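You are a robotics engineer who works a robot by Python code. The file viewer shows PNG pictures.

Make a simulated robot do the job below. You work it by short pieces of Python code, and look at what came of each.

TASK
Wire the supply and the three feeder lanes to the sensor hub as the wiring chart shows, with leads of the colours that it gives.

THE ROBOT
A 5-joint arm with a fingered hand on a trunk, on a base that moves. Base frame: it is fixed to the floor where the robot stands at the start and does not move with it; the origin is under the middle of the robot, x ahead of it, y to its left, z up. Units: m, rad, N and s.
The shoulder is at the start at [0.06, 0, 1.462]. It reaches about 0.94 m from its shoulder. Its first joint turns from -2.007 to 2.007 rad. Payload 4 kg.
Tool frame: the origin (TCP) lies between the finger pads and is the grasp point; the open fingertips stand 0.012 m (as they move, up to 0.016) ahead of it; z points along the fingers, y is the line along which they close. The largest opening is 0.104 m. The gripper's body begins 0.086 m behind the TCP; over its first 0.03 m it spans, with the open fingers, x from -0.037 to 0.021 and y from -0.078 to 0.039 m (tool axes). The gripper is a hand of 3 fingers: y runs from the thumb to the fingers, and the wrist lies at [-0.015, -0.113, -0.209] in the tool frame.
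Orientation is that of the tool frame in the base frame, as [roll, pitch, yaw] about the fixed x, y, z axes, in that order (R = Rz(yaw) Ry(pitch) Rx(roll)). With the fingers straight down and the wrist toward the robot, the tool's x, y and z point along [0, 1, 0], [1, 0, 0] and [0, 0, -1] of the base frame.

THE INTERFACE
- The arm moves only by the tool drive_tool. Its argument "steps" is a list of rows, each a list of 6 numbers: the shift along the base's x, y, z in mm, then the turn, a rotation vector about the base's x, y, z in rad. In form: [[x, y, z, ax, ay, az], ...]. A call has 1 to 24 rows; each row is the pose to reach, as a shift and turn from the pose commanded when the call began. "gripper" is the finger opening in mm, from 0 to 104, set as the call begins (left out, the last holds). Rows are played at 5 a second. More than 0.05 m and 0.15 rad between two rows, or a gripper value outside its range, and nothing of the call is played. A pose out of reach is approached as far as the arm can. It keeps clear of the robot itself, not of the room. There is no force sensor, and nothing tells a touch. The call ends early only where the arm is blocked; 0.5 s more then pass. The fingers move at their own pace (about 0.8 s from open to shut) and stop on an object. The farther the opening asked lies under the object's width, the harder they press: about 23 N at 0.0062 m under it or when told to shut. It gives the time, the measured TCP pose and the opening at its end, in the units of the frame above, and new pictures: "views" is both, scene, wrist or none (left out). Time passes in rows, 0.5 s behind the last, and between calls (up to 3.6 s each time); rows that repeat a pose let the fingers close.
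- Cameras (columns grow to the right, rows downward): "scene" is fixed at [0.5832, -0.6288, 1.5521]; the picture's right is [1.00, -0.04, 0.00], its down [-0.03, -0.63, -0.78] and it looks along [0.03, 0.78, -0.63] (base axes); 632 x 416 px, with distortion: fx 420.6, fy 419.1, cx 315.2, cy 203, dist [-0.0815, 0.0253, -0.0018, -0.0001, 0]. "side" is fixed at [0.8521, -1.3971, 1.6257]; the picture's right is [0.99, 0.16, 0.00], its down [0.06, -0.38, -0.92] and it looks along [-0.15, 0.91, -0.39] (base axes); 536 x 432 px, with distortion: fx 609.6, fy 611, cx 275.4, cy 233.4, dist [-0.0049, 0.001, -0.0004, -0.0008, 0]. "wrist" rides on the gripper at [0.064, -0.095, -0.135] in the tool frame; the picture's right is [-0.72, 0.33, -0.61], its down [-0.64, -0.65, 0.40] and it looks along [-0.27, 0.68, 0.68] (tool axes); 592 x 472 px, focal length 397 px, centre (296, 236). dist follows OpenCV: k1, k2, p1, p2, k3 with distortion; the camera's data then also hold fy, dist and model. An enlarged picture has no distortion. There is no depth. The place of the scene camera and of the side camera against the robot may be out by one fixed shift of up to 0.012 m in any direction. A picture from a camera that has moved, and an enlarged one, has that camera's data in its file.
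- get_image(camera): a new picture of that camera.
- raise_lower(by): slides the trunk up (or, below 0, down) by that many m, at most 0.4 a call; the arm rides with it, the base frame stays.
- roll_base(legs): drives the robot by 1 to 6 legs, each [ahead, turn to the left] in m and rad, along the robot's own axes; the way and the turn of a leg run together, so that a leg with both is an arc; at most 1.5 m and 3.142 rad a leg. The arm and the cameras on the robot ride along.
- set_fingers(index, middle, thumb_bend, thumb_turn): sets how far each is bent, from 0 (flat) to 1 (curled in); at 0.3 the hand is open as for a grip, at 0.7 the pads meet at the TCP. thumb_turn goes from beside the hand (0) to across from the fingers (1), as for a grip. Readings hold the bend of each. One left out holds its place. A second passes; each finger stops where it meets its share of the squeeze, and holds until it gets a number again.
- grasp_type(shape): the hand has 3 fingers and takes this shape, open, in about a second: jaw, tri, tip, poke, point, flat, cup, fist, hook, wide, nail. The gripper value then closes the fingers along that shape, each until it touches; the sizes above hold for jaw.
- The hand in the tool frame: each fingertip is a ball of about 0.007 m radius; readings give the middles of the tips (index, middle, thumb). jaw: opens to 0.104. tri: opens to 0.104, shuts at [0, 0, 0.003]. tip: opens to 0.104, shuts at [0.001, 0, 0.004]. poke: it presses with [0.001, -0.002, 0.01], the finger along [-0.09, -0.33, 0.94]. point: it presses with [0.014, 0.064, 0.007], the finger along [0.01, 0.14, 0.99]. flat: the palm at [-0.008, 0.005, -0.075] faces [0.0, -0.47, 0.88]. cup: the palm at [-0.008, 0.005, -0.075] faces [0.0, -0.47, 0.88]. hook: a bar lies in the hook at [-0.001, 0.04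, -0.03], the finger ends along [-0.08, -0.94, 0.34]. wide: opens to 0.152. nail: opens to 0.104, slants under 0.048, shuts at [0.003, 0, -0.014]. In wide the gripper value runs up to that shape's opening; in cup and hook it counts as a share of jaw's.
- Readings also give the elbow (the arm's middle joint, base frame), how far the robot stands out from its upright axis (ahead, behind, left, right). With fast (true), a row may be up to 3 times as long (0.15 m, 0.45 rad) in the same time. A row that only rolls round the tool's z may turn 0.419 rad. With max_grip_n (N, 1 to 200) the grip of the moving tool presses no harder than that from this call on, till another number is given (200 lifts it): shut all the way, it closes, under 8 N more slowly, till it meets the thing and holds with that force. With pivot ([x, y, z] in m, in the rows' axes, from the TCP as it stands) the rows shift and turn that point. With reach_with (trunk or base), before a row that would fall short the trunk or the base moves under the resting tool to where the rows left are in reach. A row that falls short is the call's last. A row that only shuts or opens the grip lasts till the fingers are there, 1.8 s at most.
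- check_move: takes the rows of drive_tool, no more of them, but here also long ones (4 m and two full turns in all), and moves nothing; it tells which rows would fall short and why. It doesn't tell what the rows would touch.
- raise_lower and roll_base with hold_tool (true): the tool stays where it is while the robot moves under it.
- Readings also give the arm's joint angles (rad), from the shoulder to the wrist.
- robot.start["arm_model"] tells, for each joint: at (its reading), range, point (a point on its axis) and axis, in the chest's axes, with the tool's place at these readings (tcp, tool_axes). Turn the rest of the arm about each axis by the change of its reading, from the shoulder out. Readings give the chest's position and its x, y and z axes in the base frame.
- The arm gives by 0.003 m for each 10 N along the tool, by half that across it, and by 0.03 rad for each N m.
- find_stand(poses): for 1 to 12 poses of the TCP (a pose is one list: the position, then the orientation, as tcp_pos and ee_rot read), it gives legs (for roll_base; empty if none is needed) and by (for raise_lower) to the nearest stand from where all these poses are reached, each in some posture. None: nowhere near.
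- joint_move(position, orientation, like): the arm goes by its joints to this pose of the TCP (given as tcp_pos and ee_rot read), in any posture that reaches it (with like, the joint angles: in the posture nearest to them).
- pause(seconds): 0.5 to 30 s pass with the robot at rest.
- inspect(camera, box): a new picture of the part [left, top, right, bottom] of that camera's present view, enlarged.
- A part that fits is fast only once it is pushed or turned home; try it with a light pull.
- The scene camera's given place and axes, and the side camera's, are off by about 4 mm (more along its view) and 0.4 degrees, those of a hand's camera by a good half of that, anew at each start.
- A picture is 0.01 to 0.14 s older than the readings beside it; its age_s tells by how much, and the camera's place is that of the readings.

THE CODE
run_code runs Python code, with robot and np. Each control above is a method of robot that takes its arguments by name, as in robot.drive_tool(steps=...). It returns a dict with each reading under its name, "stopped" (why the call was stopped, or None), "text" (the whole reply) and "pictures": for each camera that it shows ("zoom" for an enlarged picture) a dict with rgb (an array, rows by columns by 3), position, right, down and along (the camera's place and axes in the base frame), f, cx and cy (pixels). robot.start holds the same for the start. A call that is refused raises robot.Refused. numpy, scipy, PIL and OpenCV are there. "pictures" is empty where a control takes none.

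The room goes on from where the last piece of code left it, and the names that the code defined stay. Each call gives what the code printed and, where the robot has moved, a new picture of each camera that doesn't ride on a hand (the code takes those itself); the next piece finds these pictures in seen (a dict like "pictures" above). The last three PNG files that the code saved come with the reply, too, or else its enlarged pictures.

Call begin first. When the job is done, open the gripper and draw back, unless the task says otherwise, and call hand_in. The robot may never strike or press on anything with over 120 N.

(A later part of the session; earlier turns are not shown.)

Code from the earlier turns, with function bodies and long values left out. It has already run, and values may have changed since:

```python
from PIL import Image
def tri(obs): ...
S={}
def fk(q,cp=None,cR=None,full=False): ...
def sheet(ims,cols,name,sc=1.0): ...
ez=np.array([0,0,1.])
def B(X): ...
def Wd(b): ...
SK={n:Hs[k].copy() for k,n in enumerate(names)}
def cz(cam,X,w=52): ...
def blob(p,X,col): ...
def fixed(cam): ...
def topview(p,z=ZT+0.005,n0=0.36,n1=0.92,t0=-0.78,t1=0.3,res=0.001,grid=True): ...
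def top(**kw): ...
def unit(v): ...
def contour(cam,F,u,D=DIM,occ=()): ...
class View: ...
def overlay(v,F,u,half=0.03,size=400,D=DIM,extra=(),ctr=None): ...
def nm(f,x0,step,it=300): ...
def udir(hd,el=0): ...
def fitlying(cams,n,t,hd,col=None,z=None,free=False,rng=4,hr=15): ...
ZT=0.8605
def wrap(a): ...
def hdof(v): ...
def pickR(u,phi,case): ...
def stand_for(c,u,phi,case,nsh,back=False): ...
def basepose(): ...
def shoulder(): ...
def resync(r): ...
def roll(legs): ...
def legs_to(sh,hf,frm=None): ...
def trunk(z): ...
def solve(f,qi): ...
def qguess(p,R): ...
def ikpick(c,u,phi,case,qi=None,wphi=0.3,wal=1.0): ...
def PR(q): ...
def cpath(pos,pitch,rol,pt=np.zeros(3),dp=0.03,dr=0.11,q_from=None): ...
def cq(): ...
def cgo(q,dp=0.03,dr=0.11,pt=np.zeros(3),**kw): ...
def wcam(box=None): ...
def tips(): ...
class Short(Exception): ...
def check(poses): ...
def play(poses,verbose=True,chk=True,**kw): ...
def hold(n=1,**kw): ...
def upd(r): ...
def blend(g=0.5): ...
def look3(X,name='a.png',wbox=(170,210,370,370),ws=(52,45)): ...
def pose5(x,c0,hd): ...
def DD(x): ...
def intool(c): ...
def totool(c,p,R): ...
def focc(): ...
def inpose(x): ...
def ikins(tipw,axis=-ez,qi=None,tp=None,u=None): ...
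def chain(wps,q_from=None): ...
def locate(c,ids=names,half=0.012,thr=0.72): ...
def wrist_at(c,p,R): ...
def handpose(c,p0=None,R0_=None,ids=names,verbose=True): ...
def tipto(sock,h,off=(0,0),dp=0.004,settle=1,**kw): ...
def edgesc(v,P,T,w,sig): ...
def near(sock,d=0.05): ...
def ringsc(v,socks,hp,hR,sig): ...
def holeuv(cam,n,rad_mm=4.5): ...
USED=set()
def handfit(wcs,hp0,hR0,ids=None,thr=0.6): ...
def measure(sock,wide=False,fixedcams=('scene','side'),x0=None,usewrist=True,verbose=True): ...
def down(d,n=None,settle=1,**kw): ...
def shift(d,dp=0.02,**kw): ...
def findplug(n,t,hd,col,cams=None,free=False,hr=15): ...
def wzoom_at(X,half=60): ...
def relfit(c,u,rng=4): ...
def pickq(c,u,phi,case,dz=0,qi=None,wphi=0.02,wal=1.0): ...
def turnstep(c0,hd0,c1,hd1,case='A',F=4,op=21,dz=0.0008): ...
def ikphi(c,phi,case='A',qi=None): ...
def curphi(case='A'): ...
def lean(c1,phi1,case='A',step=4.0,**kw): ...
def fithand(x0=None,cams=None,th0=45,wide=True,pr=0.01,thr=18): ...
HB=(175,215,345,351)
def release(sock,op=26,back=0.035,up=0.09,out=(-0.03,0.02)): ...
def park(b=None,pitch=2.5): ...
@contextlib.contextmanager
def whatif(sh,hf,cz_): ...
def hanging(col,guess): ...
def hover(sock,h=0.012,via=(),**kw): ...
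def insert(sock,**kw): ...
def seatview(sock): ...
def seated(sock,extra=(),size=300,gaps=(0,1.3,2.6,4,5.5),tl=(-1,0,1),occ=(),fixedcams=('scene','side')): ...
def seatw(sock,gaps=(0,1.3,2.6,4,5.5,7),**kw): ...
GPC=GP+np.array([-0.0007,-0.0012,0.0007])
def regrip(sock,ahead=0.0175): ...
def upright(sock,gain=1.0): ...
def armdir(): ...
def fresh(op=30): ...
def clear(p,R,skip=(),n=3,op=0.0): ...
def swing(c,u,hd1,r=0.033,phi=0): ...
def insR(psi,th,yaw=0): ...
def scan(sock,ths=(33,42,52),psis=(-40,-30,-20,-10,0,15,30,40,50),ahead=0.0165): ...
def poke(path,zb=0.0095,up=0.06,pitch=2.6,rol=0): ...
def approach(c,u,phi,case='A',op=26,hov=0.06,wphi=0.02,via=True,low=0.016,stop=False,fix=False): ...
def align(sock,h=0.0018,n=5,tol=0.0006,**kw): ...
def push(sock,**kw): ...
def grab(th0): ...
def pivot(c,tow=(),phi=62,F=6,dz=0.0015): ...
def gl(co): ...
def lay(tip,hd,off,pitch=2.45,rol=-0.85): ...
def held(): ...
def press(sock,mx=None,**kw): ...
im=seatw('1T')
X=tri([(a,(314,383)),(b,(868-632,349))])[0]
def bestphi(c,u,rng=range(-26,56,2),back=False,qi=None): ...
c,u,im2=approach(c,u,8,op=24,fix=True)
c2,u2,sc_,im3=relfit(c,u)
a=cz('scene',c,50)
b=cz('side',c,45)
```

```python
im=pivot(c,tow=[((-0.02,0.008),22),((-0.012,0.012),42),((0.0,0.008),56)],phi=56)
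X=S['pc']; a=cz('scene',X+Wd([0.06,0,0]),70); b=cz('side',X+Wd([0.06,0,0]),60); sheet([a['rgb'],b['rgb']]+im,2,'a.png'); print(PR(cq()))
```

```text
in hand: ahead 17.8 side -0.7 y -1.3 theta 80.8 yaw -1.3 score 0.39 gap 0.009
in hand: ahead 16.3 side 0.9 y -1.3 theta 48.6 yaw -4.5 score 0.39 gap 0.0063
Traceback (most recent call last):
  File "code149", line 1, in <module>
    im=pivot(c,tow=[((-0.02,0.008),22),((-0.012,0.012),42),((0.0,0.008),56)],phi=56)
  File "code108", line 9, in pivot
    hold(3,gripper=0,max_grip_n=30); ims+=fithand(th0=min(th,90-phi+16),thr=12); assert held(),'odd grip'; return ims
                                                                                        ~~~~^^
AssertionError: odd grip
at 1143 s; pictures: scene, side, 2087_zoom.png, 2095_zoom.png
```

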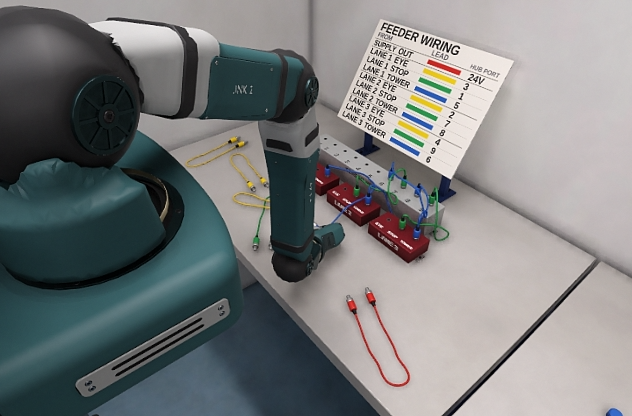

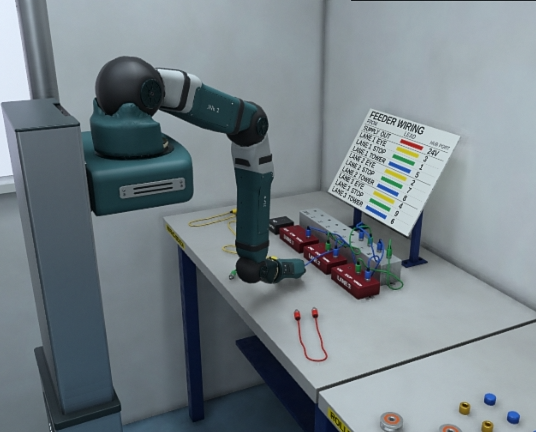

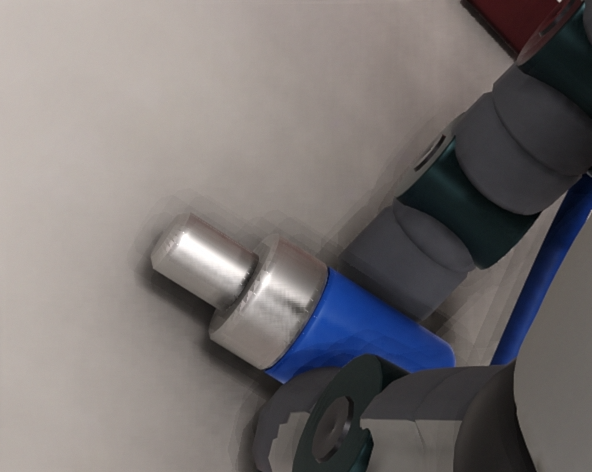

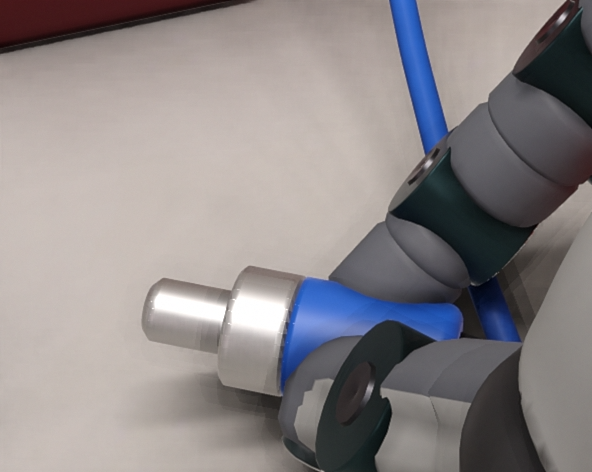

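```python
print(np.round(tips()*1000,1),S['gap'])
hold(3,gripper=0,max_grip_n=14); print(np.round(tips()*1000,1),S['gap']); im=fithand(S['hx'],thr=9)
hold(3); print(np.round(tips()*1000,1),S['gap']); sheet([wcam(HB)['rgb']]+im,2,'a.png')
```

```text
[[  1.    6.3   2.9]
 [ -7.8  -2.8 -58.3]
 [  0.1  -8.3   1.8]] 0.0063
[[  0.6   6.7   3.8]
 [ -7.8  -2.8 -58.3]
 [ -1.3  -8.    1.6]] 0.0033
in hand: ahead 17.3 side 0.6 y -1.2 theta 47.8 yaw -8.3 score 0.39 gap 0.0033
[[  0.6   6.7   3.8]
 [ -7.8  -2.8 -58.3]
 [ -0.4  -9.    2.1]] 0.0036
at 1145 s; pictures: scene, side, a.png
```

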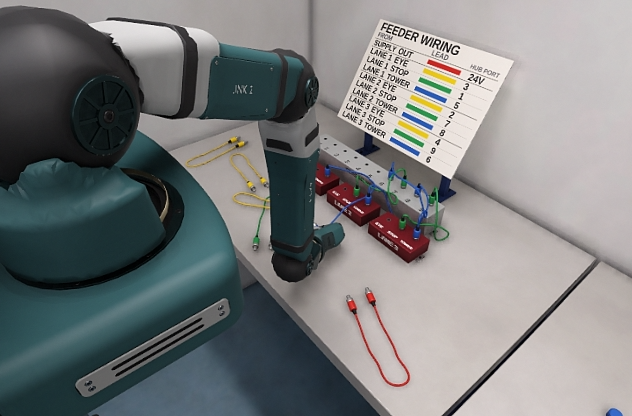

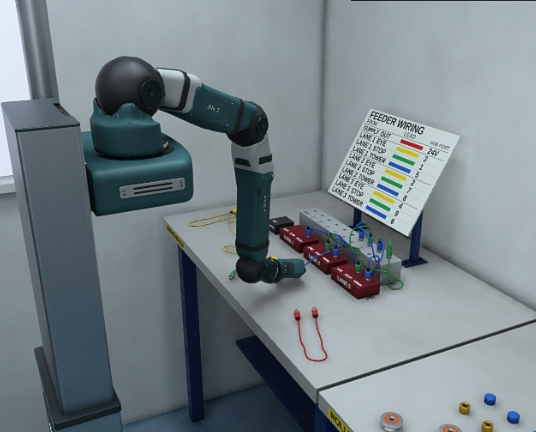

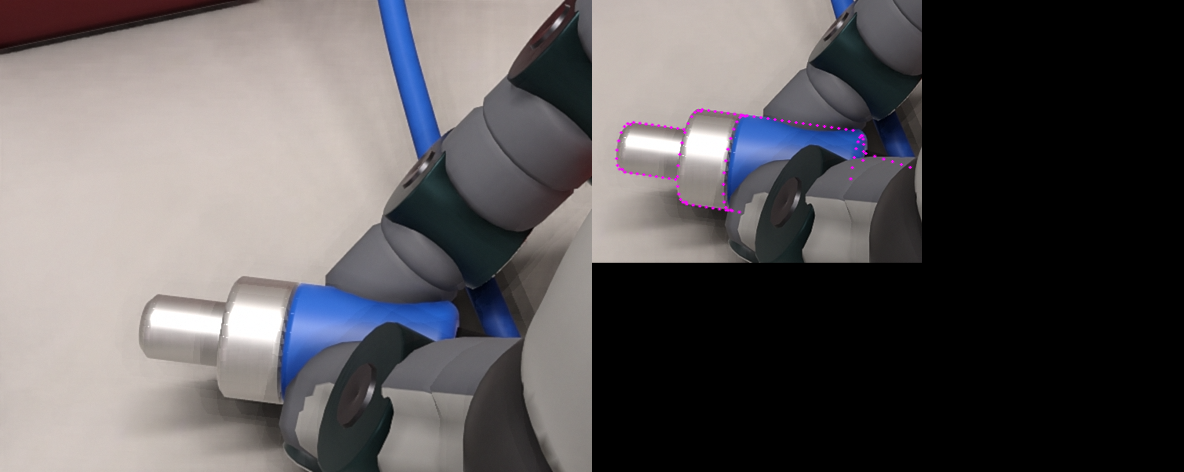

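```python
def held():
    t_=tips(); return 0.0002<S['gap']<0.0145 and t_[0,1]-t_[2,1]>0.013
shift([0,0,0.03],verbose=False)
play(chain([((0.61,-0.26,0.98),2.1,0.7,0.02),((0.67,-0.255,1.09),2.15,0.0,0.02),((0.73,-0.245,1.18),2.15,-0.6,0.02)]))
im=fithand(S['hx'],thr=9); print(np.round(tips()*1000,1))
a=cz('scene',Wd([0.74,-0.22,1.04]),110); b=cz('side',Wd([0.74,-0.22,1.04]),90); sheet([a['rgb'],b['rgb']]+im,2,'a.png')
```

```text
t 1150.6 pB [ 0.7323 -0.2463  1.1807] err mm [ 2.3 -1.3  0.7] rot [-0.004 -0.006 -0.001] q [-0.464  0.93   1.656 -0.435 -0.607] gap 0.0018 cz 1.4503
in hand: ahead 16.6 side 0.6 y -0.8 theta 49.0 yaw -7.6 score 0.44 gap 0.0018
[[  2.1   6.3   3.7]
 [ -7.8  -2.8 -58.3]
 [  0.6  -9.6   2.2]]
at 1151 s; pictures: scene, side, a.png
```

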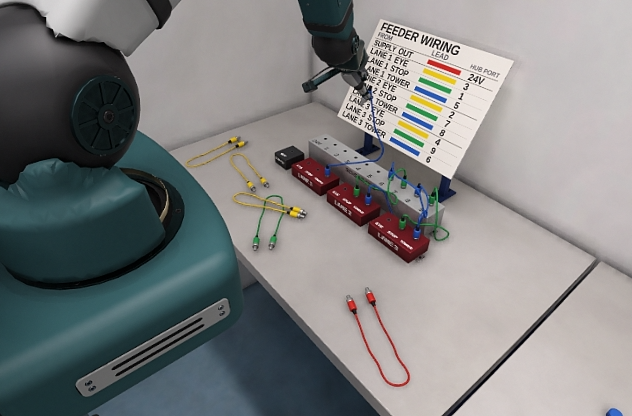

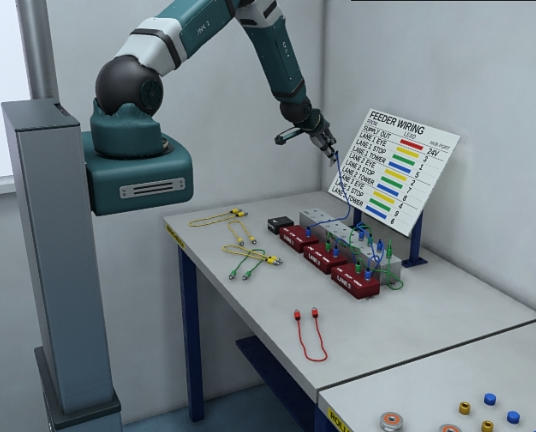

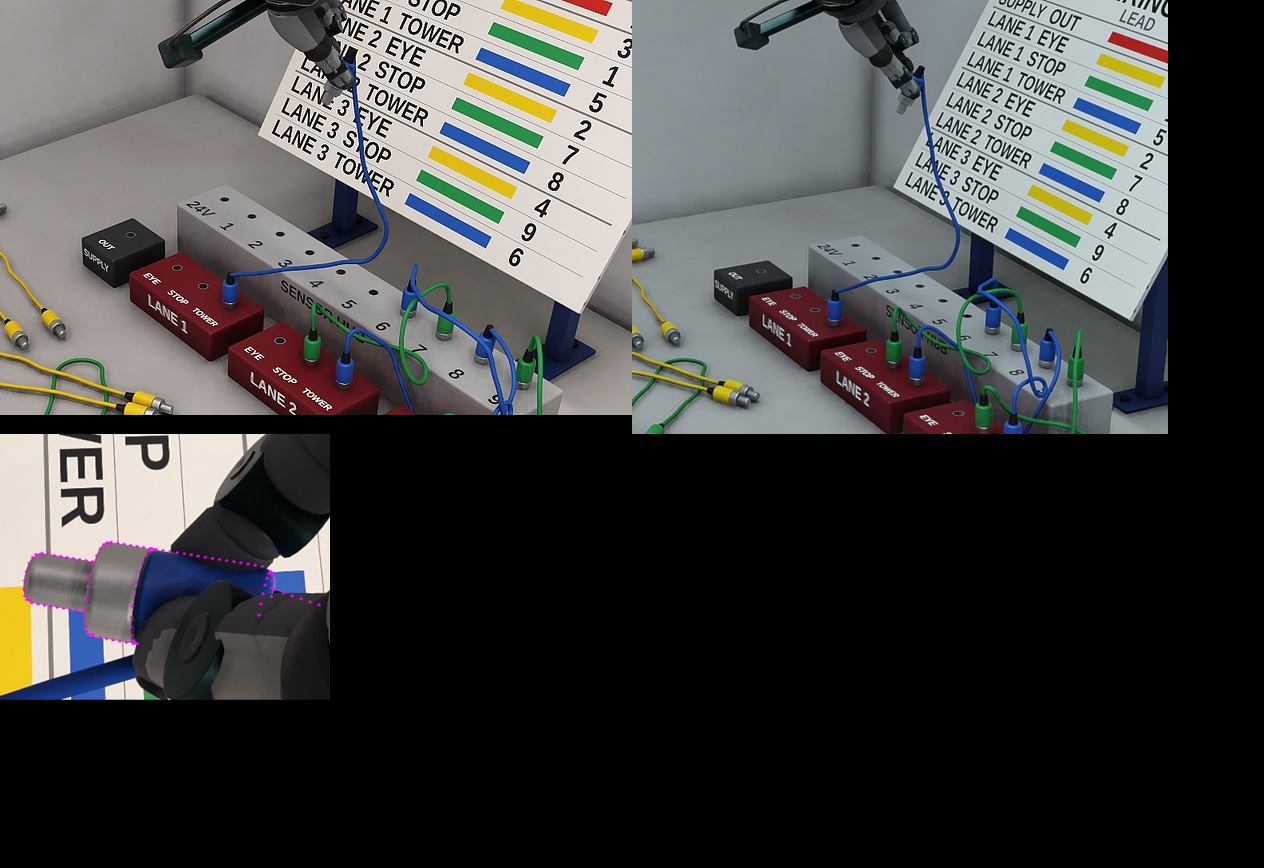

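```python
play(chain([((0.69,-0.24,1.12),2.1,-0.85,0.02),((0.71,-0.235,1.06),2.05,-0.95,0.02),((0.77,-0.232,1.03),2.0,-1.0,0.015)]))
a=cz('scene',Wd([0.77,-0.24,0.96]),70); b=cz('side',Wd([0.77,-0.24,0.96]),60); sheet([a['rgb'],b['rgb']],2,'a.png'); print(clear(S['pc'],S['Rc']))
```

```text
t 1154.4 pB [ 0.772  -0.2327  1.0301] err mm [ 2.  -0.7  0.1] rot [-0.003 -0.004  0.   ] q [-0.475  1.431  1.258 -0.689 -1.005] gap 0.0018 cz 1.4503
[(76, 'ttip', '6'), (93, 'ttip', 'hub'), (94, 'ttip', '2S')]
at 1154 s; pictures: scene, side, a.png
```

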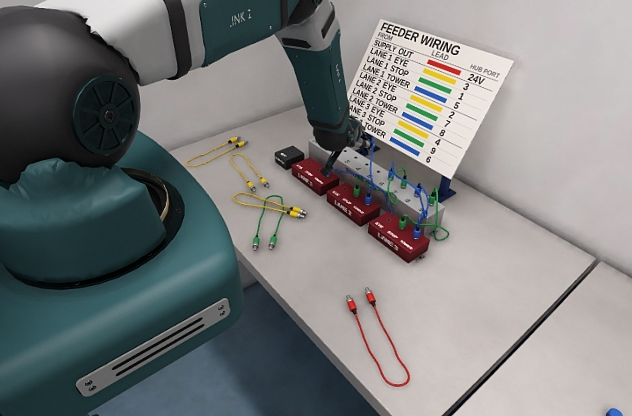

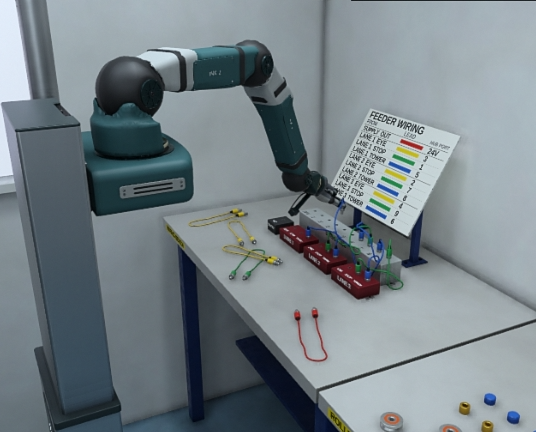

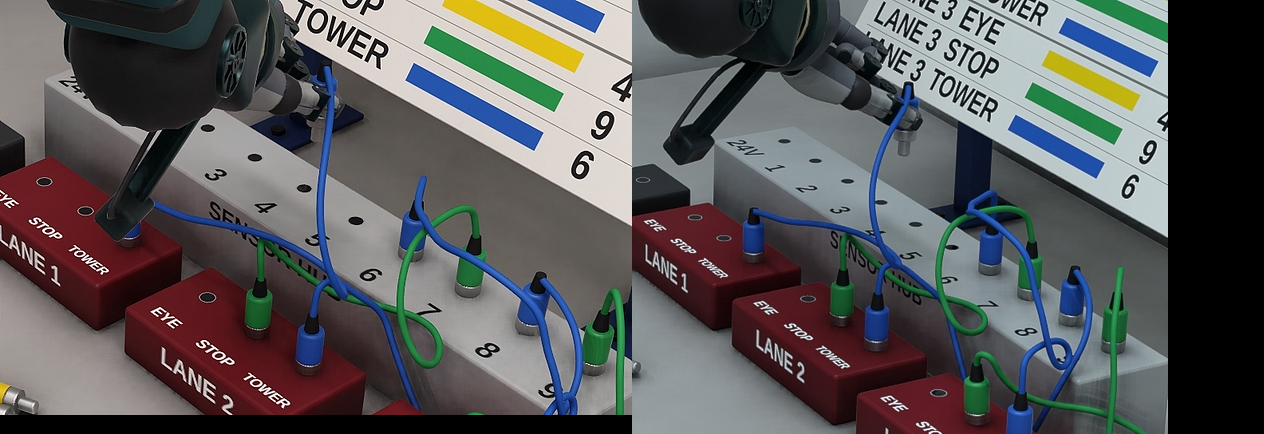

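```python
im=hover('5'); ok,im2=align('5'); print(ok)
a=cz('scene',Wd([0.77,-0.24,0.96]),70); b=cz('side',Wd([0.77,-0.24,0.96]),60); sheet([a['rgb'],b['rgb']],2,'b.png'); sheet(im+im2,3,'a.png')
```

```text
in hand: ahead 16.4 side 0.5 y -0.8 theta 49.0 yaw -7.7 score 0.25 gap 0.0018
 holes 6 [('5', 0.95, 0.11), ('4', 0.98, 0.09), ('5', 0.95, 0.14)] sd [0.48 0.21 0.23]
ahead 16.8 side -0.3 y -0.4 th 51.7 yaw -9.4 scores [0.26 0.18 0.33] hand-cmd [2.8 2.3 1.1] | TIP [ 1.11 -0.8  13.22] tilt [-3.  -0.7] gap 0.0018
 holes 6 [('5', 0.68, 0.14), ('5', 0.65, 0.37)] sd [0.17 0.14 0.14]
ahead 16.9 side -0.3 y -0.3 th 52.7 yaw -10.0 scores [0.19 0.19 0.3 ] hand-cmd [2.  2.6 2.2] | TIP [-1.46  0.26  2.69] tilt [-1.5 -0.1] gap 0.0018
 holes 6 [('5', 0.76, 0.1), ('4', 0.93, 0.28), ('5', 0.7, 0.38)] sd [0.19 0.18 0.14]
ahead 16.5 side -0.2 y -0.4 th 52.1 yaw -9.7 scores [0.22 0.19 0.3 ] hand-cmd [2.  2.4 1.7] | TIP [-0.23 -0.13  1.96] tilt [ 0.4 -0. ] gap 0.0018
True
at 1160 s; pictures: scene, side, b.png, a.png
```

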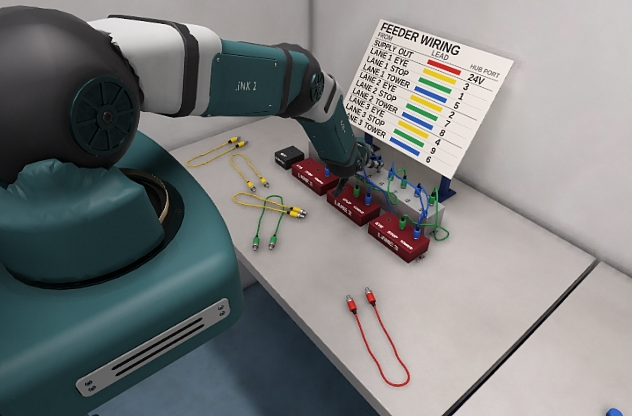

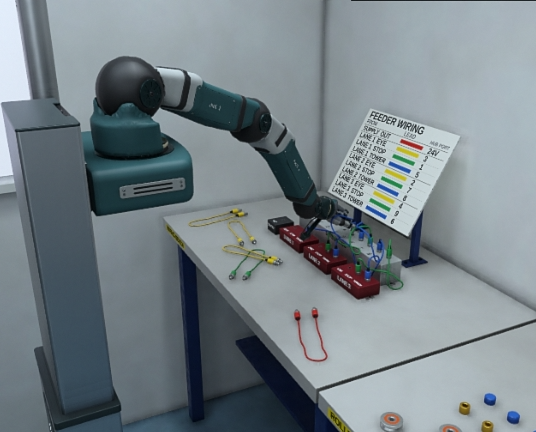

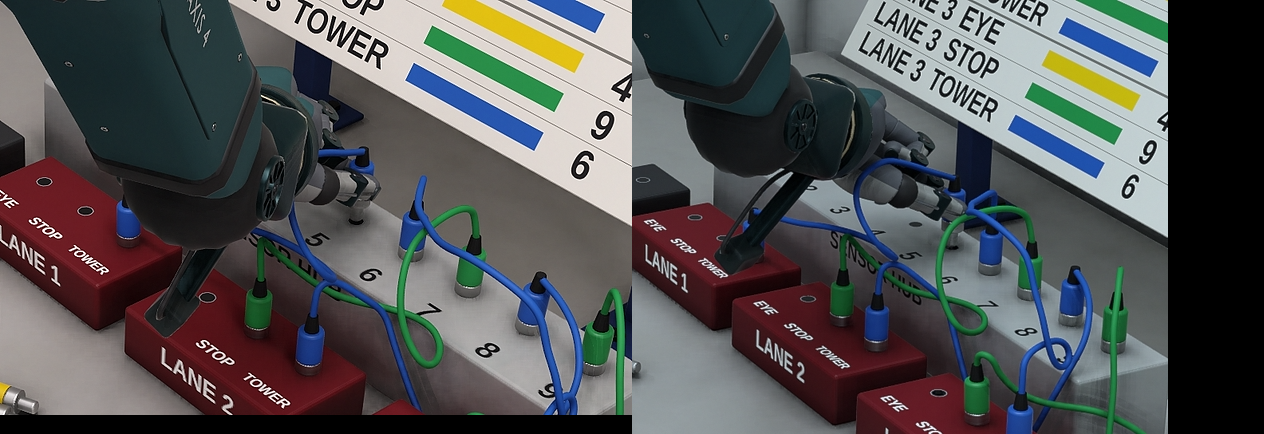

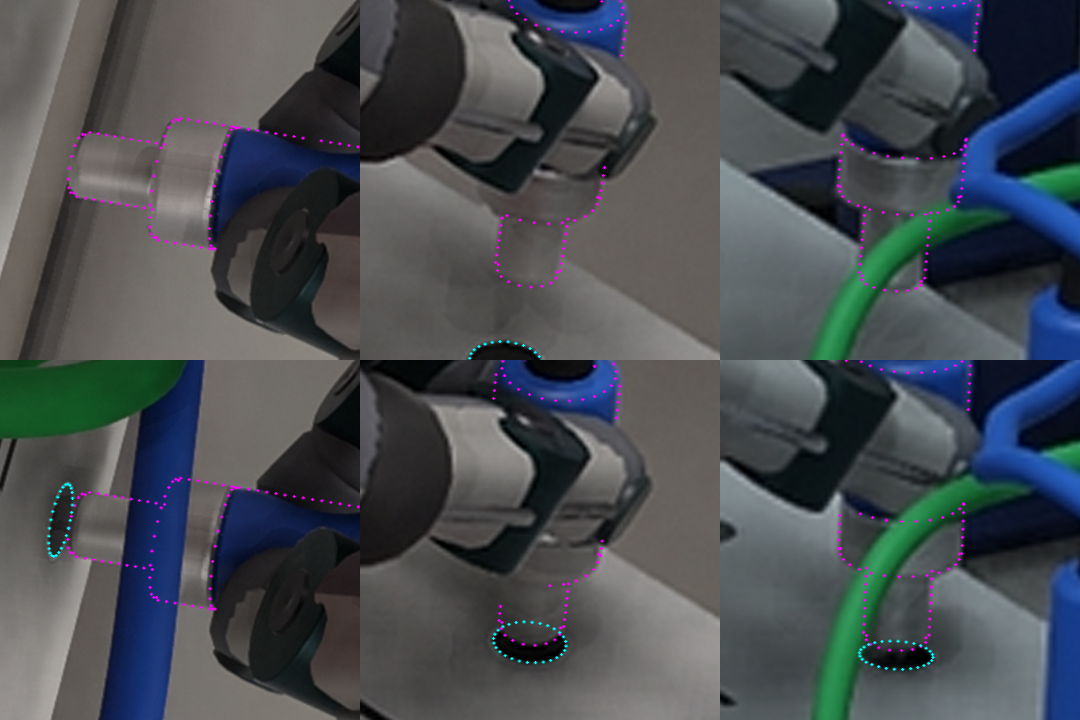

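```python
def enter(sock,**kw):
    h=S['tw'][2]-SK[sock][2]; S['bias']=S['hp']-S['p']; b0=S['nb'].copy()
    down(h+0.0035,n=4,verbose=False); im=seatw(sock,gaps=(6.6,8,9.2,10.4,11.4),**kw); assert held(),'lost'
    if S['sgap']>10.1:
        print('NOT ENTERED'); down(-0.006); S['bias']=b0; return False,im
    d=min(0.005,S['sgap']*1e-3-0.0045); upright(sock,0.6); shift(-d*ez-0.17*d*armdir(),dp=0.002,verbose=False); hold(1); im=seatw(sock,gaps=(4,5.5,7,8.5),**kw)
    return S['sgap']<7.3,im
def renew(sock,th=None,ahead=0.0185,op=22,**kw):
    shift(0.001*ez,dp=0.002,verbose=False); hold(2,gripper=op); im=seatw(sock,gaps=(0,2,4,5.5,7,8.5),**kw)
    S['bias']=S['hp']-S['pc']; th=np.radians(S['hx'][3]*3 if th is None else th); tgt=S['sF']-S['su']*ahead-S['bias']
    q=ikins(tgt,axis=-ez,qi=cq(),tp=GPC,u=np.array([np.sin(th),0,np.cos(th)])); cgo(q,dp=0.004,dr=0.05,pt=GPC,verbose=False); hold(3,gripper=0,max_grip_n=30)
    return im+seatw(sock,gaps=(0,2,4,5.5,7,8.5),**kw)
ok,im=enter('5'); print(ok)
if ok: im+=renew('5',th=47); print(S['gap'],held())
sheet(im,3,'a.png')
```

```text
5 collar gap mm 8.69 tilt 0.4 -0.2 off 0.0 0.1 score 0.15
 holes 5 hand-cmd [2.1 2.7 2.3] tips [[2.1, 6.3, 3.7], [-0.4, -9.0, 3.0]]
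5 collar gap mm 5.51 tilt 1.1 -2.4 off -0.1 -0.1 score 0.19
 holes 6 hand-cmd [1.6 3.3 2.9] tips [[1.2, 7.6, 3.6], [-0.5, -8.6, 2.2]]
True
5 collar gap mm 5.59 tilt 1.5 -0.7 off 0.2 -0.0 score 0.20
 holes 6 hand-cmd [2.6 2.9 0.7] tips [[-0.5, 18.8, 3.3], [-0.4, -19.0, 3.8]]
5 collar gap mm 5.99 tilt 0.9 -1.0 off -0.2 -0.2 score 0.21
 holes 7 hand-cmd [2.5 2.3 0.7] tips [[0.5, 12.3, 4.2], [-0.2, -11.2, 2.1]]
0.0068 True
at 1168 s; pictures: scene, side, a.png
```

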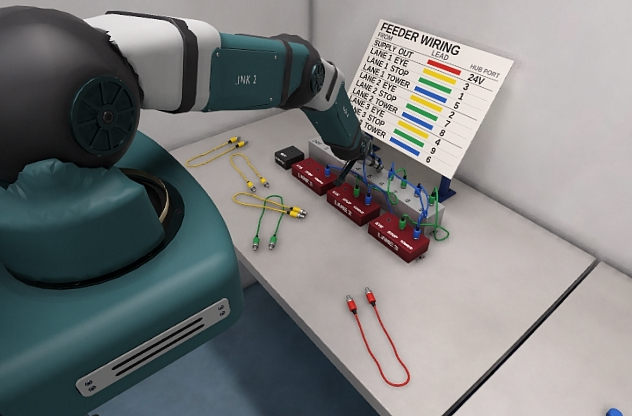

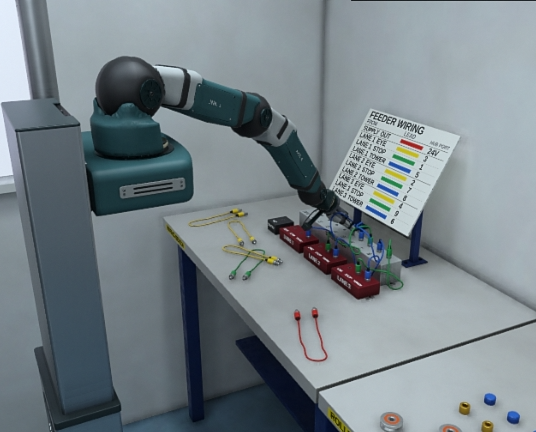

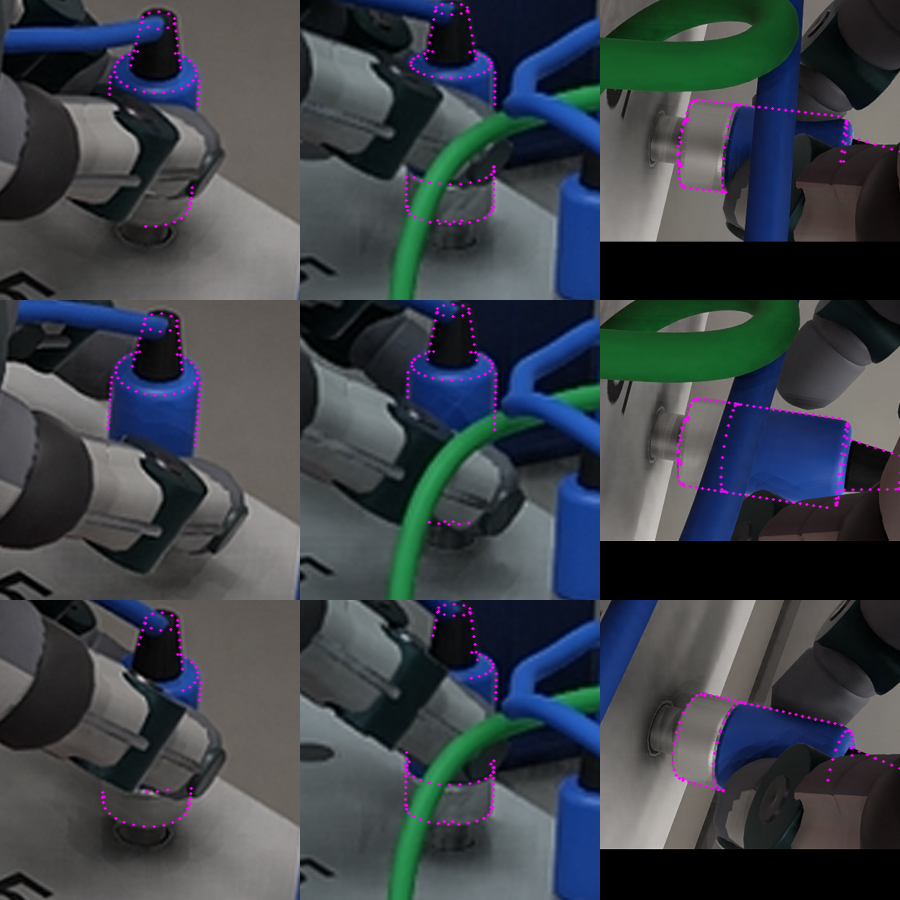

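```python
ok,im=press('5'); print(ok)
if ok: hold(2,gripper=22); USED.add('5'); im+=seatw('5')
a=cz('scene',Wd([0.78,-0.24,0.96]),55); b=cz('side',Wd([0.78,-0.24,0.96]),48); sheet([a['rgb'],b['rgb'],wcam()['rgb']],2,'b.png'); sheet(im,3,'a.png')
```

```text
5 collar gap mm 5.63 tilt 0.8 -2.7 off -0.2 -0.2 score 0.20
 holes 7 hand-cmd [2.4 3.4 4.6] tips [[0.5, 12.3, 4.2], [-0.7, -9.7, 2.9]]
5 collar gap mm 4.17 tilt -1.3 -3.5 off -0.2 0.0 score 0.22
 holes 7 hand-cmd [3.2 4.6 7.6] tips [[0.5, 12.3, 4.2], [-1.6, -10.1, 2.3]]
5 collar gap mm 0.12 tilt 0.7 -2.3 off -0.2 0.0 score 0.21
 holes 5 hand-cmd [3.5 5.1 8.2] tips [[0.2, 12.5, 3.7], [-1.6, -10.1, 2.3]]
lag 7.2 total 15.0
True
5 collar gap mm -0.08 tilt 1.8 -0.3 off 0.0 0.1 score 0.23
 holes 7 hand-cmd [2.  2.2 1.4] tips [[0.3, 18.6, 4.4], [0.6, -18.8, 3.1]]
at 1175 s; pictures: scene, side, b.png, a.png
```

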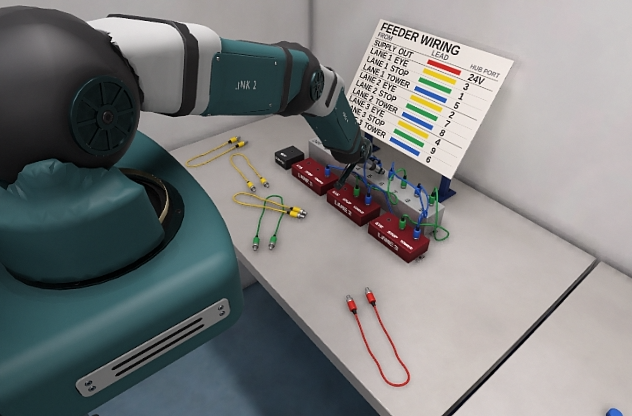

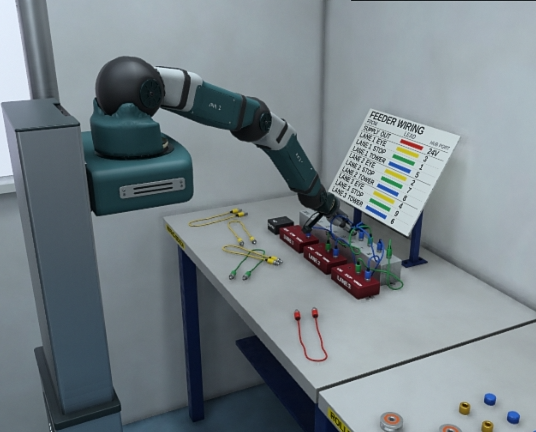

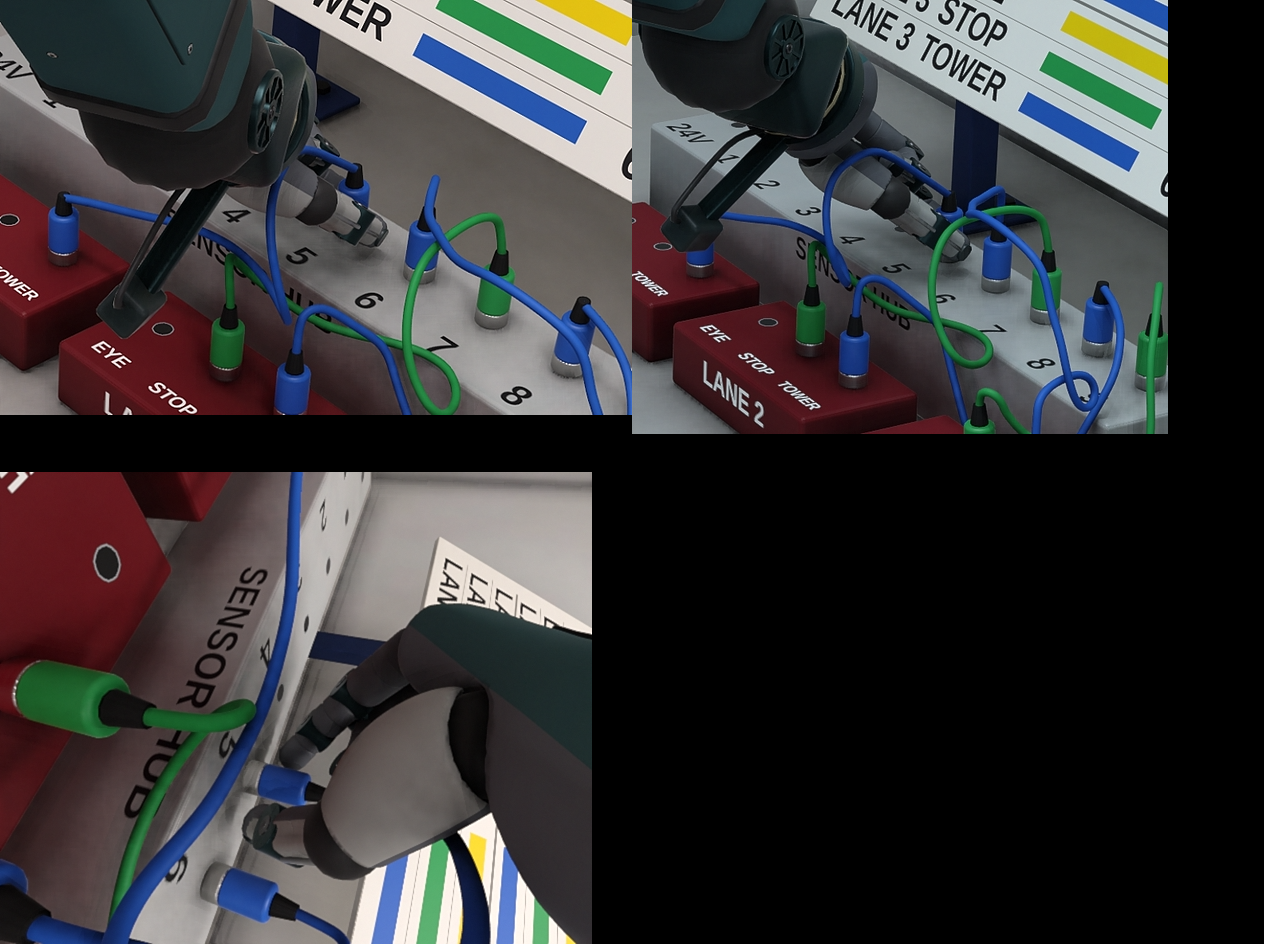

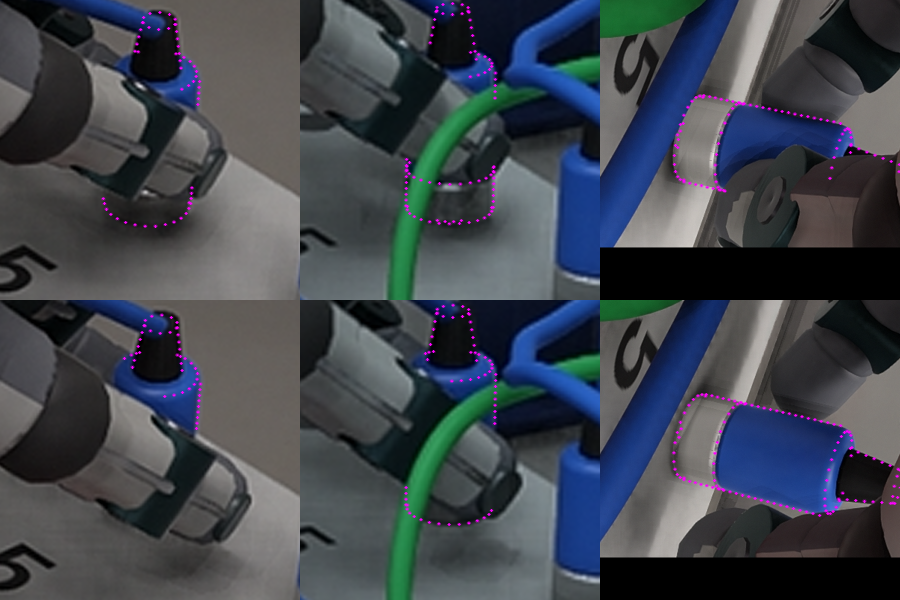

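```python
zt=S['Rc'][:,2]; shift(-0.025*zt,dp=0.008,verbose=False); shift(-0.05*zt+Wd([-0.005,0.02,-0.012]),dp=0.01)
a=cz('scene',Wd([0.78,-0.24,0.96]),55); b=cz('side',Wd([0.78,-0.24,0.96]),48); sheet([a['rgb'],b['rgb']],2,'b.png'); print(clear(S['pc'],S['Rc']))
```

```text
t 1177.7 pB [ 0.7543 -0.1978  0.9829] err mm [ 0.6 -2.1  0.1] rot [ 0.002  0.001 -0.003] q [-0.532  1.531  1.087 -0.475 -1.058] gap 0.0229 cz 1.4488
[(48, 'itip', 'hub'), (58, 'ttip', '2S'), (59, 'ttip', '5')]
at 1178 s; pictures: scene, side, b.png
```

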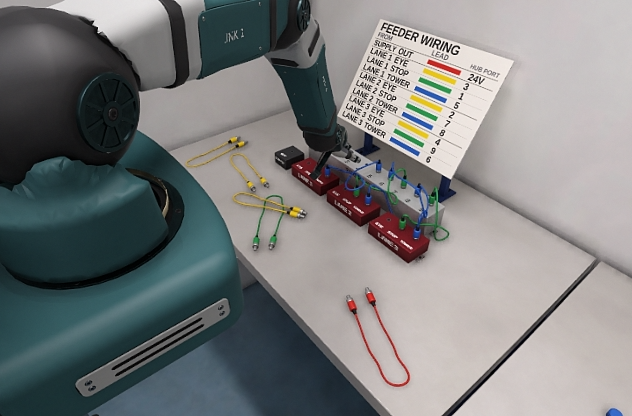

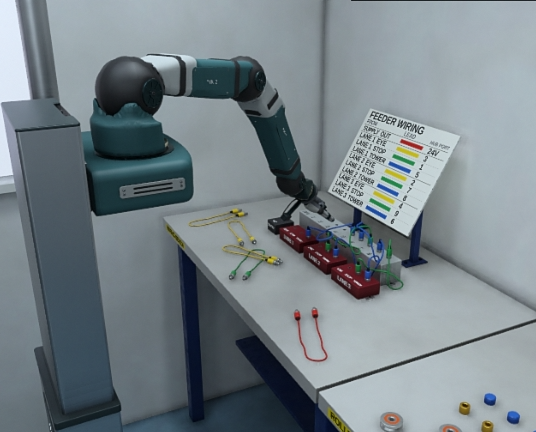

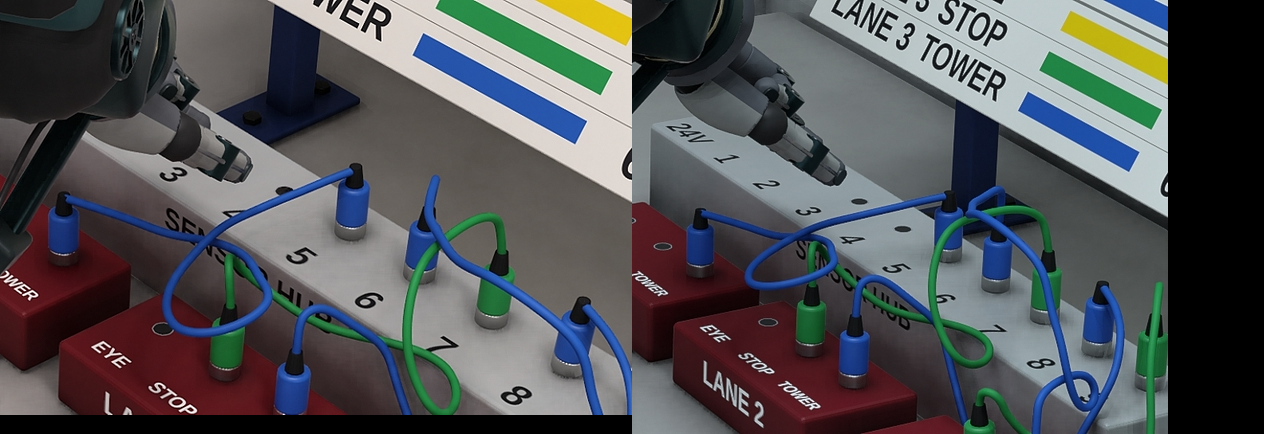

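```python
shift(Wd([-0.05,0.02,0.10])); 
for s_ in ('3E','4','1S','2E'): scan(s_,ths=(40,52),psis=(-30,-20,-10,0,10,20,30,40))
im=seated('5')+seated('1T'); sheet(im,4,'a.png'); Image.fromarray(top(n0=0.38,t0=-0.6,t1=0.33)).save('b.png')
```

```text
t 1179.7 pB [ 0.7038 -0.1765  1.0842] err mm [ 0.2 -0.8  1.4] rot [0.001 0.001 0.001] q [-0.595  1.192  1.496 -0.539 -1.059] gap 0.0229 cz 1.4487
3E 40 [(-30, (8, 'ipip', 'hub')), (-20, (10, 'itip', 'lane')), (-10, (10, 'itip', 'lane')), (0, (10, 'itip', 'lane')), (10, (10, 'itip', 'lane')), (20, (10, 'itip', 'lane')), (30, (10, 'itip', 'lane')), (40, (10, 'itip', 'lane'))]
3E 52 [(-30, (10, 'itip', 'lane')), (-20, (10, 'itip', 'lane')), (-10, (8, 'imid', '2T')), (0, (9, 'imid', '2T')), (10, (10, 'itip', 'lane')), (20, (10, 'itip', 'lane')), (30, (10, 'itip', 'lane')), (40, (9, 'tip_', '3S'))]
4 40 [(-30, (10, 'itip', 'hub')), (-20, (10, 'itip', 'hub')), (-10, (10, 'itip', 'hub')), (0, (10, 'itip', 'hub')), (10, (10, 'itip', 'hub')), (20, (10, 'itip', 'hub')), (30, (10, 'itip', 'hub')), (40, (10, 'itip', 'hub'))]
4 52 [(-30, (10, 'itip', 'hub')), (-20, (10, 'itip', 'hub')), (-10, (10, 'itip', 'hub')), (0, (10, 'itip', 'hub')), (10, (10, 'itip', 'hub')), (20, (10, 'itip', 'hub')), (30, (10, 'itip', 'hub')), (40, (10, 'itip', 'hub'))]
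1S 40 [(-30, (8, 'ipip', 'hub')), (-20, (10, 'itip', 'lane')), (-10, (10, 'itip', 'lane')), (0, (10, 'itip', 'lane')), (10, (10, 'itip', 'lane')), (20, (10, 'itip', 'lane')), (30, (10, 'itip', 'lane')), (40, (10, 'itip', 'lane'))]
1S 52 [(-30, (10, 'itip', 'lane')), (-20, (10, 'itip', 'lane')), (-10, (10, 'itip', 'lane')), (0, (10, 'itip', 'lane')), (10, (10, 'itip', 'lane')), (20, (10, 'itip', 'lane')), (30, (10, 'itip', 'lane')), (40, (9, 'tip_', '1T'))]
2E 40 [(-30, (8, 'ipip', 'hub')), (-20, (10, 'itip', 'lane')), (-10, (10, 'itip', 'lane')), (0, (10, 'itip', 'lane')), (10, (10, 'itip', 'lane')), (20, (10, 'itip', 'lane')), (30, (10, 'itip', 'lane')), (40, (10, 'itip', 'lane'))]
2E 52 [(-30, (10, 'itip', 'lane')), (-20, (10, 'itip', 'lane')), (-10, (8, 'imid', '1T')), (0, (9, 'imid', '1T')), (10, (10, 'itip', 'lane')), (20, (10, 'itip', 'lane')), (30, (10, 'itip', 'lane')), (40, (9, 'tip_', '2S'))]
5 collar gap mm 0.05 tilt 1.4 -0.1 off -0.1 0.2 score 0.41
1T collar gap mm 0.18 tilt -0.5 -1.9 off -0.2 0.1 score 0.36
at 1180 s; pictures: scene, side, a.png, b.png
```

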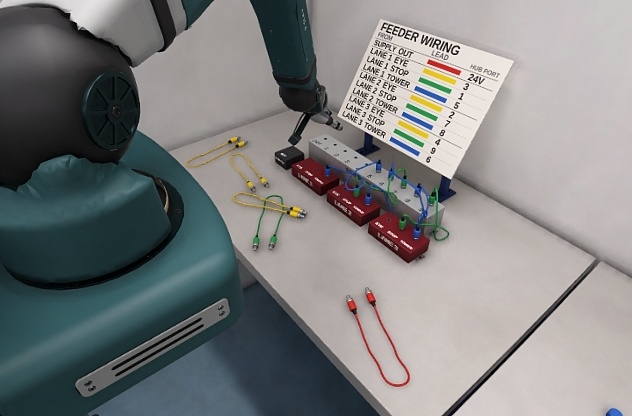

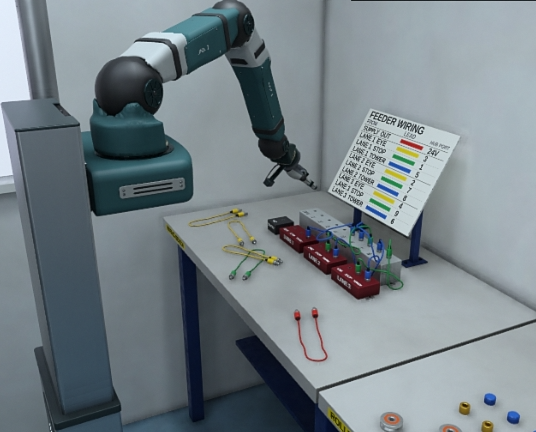

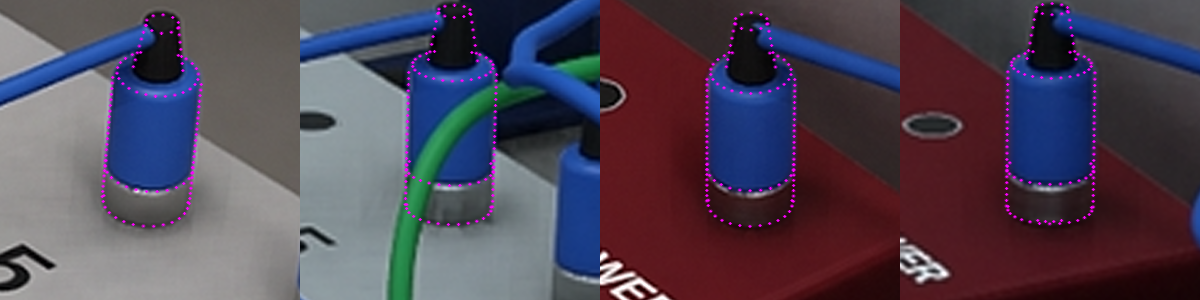

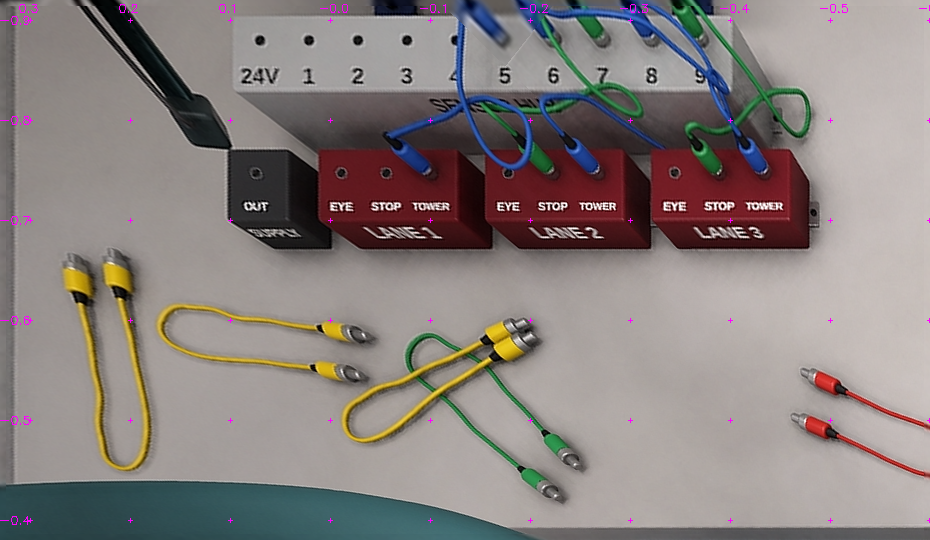

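```python
c,u,im=findplug(0.588,-0.170,-65,None); piv=B(c-0.0195*u)[:2]
arc=lambda piv,L:[(piv[0]+r_*np.cos(np.radians(a_)),piv[1]+r_*np.sin(np.radians(a_))) for a_,r_ in L]
path=arc(piv,[(-75,0.066),(-74,0.051),(-66,0.047),(-55,0.042),(-40,0.037),(-25,0.035),(-10,0.034),(5,0.034),(20,0.034),(32,0.034)]); print(np.round(path,3))
play(chain([((0.60,-0.22,1.05),2.5,0)]),verbose=False)
poke(path,up=0.07); shift(Wd([0.0,0.2,0.12]))
Image.fromarray(top(n0=0.40,n1=0.70,t0=-0.30,t1=0.05,res=0.0005)).save('b.png')
```

```text
plug centre [ 0.588  -0.1697  0.868 ] hd -65.2 el 0.0 score 0.46
[[ 0.597 -0.216]
 [ 0.594 -0.201]
 [ 0.599 -0.195]
 [ 0.604 -0.186]
 [ 0.608 -0.176]
 [ 0.612 -0.167]
 [ 0.613 -0.158]
 [ 0.614 -0.149]
 [ 0.612 -0.14 ]
 [ 0.609 -0.134]]
Traceback (most recent call last):
  File "code158", line 5, in <module>
    poke(path,up=0.07); shift(Wd([0.0,0.2,0.12]))
                        ~~~~~^^^^^^^^^^^^^^^^^^^^
  File "code40", line 2, in shift
    pi_,ro_=PR(cq()); return play(cpath(S['pc']+np.asarray(d),pi_,ro_,dp=dp),**kw)
                                  ~~~~~^^^^^^^^^^^^^^^^^^^^^^^^^^^^^^^^^^^^^
  File "code16", line 22, in cpath
    s=k/n; q,ok=ikq(pa+(pos-pa)*s,pia+(pitch-pia)*s,roa+(rol-roa)*s,pt=pt); assert ok,('unreachable',k,n,q); P.append(fk(q))
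                                                                                   ^^
AssertionError: ('unreachable', 11, 12, array([-0.8495,  1.711 ,  0.2147,  0.6743,  0.    ]))
at 1196 s; pictures: scene, side, 2240_zoom.png, 2241_zoom.png
```

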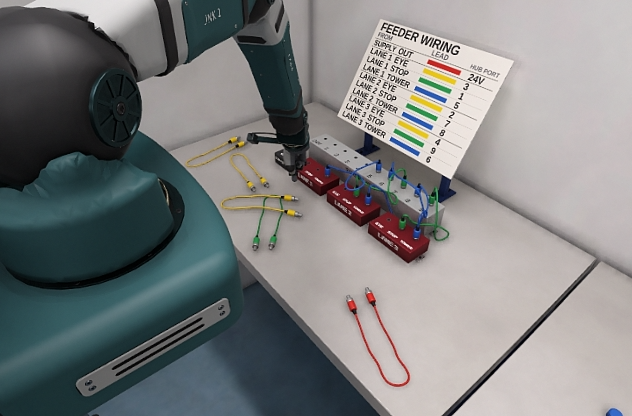

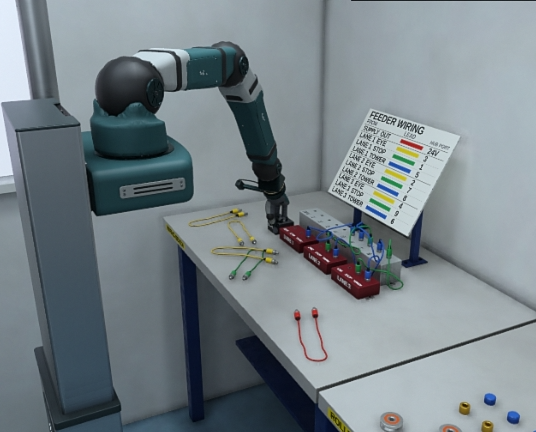

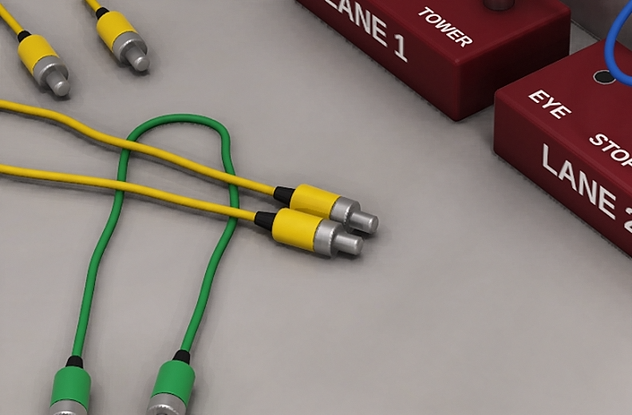

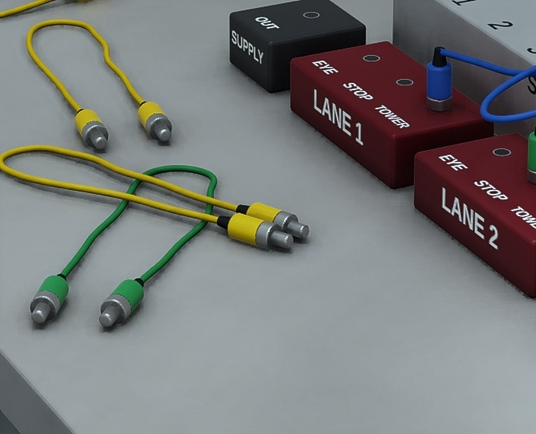

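```python
shift(Wd([-0.08,0.06,0.18]))
Image.fromarray(top(n0=0.40,n1=0.70,t0=-0.30,t1=0.10,res=0.0005)).save('b.png')
X=Wd([0.58,-0.13,ZT]); a=cz('scene',X,50); b=cz('side',X,45); sheet([a['rgb'],b['rgb']],2,'a.png')
```

```text
t 1198.6 pB [ 0.5265 -0.081   1.1251] err mm [-0.9  0.9  0.5] rot [ 0.003  0.004 -0.008] q [-0.82   0.963  1.56   0.072  0.009] gap 0.0 cz 1.4488
at 1199 s; pictures: scene, side, b.png, a.png
```

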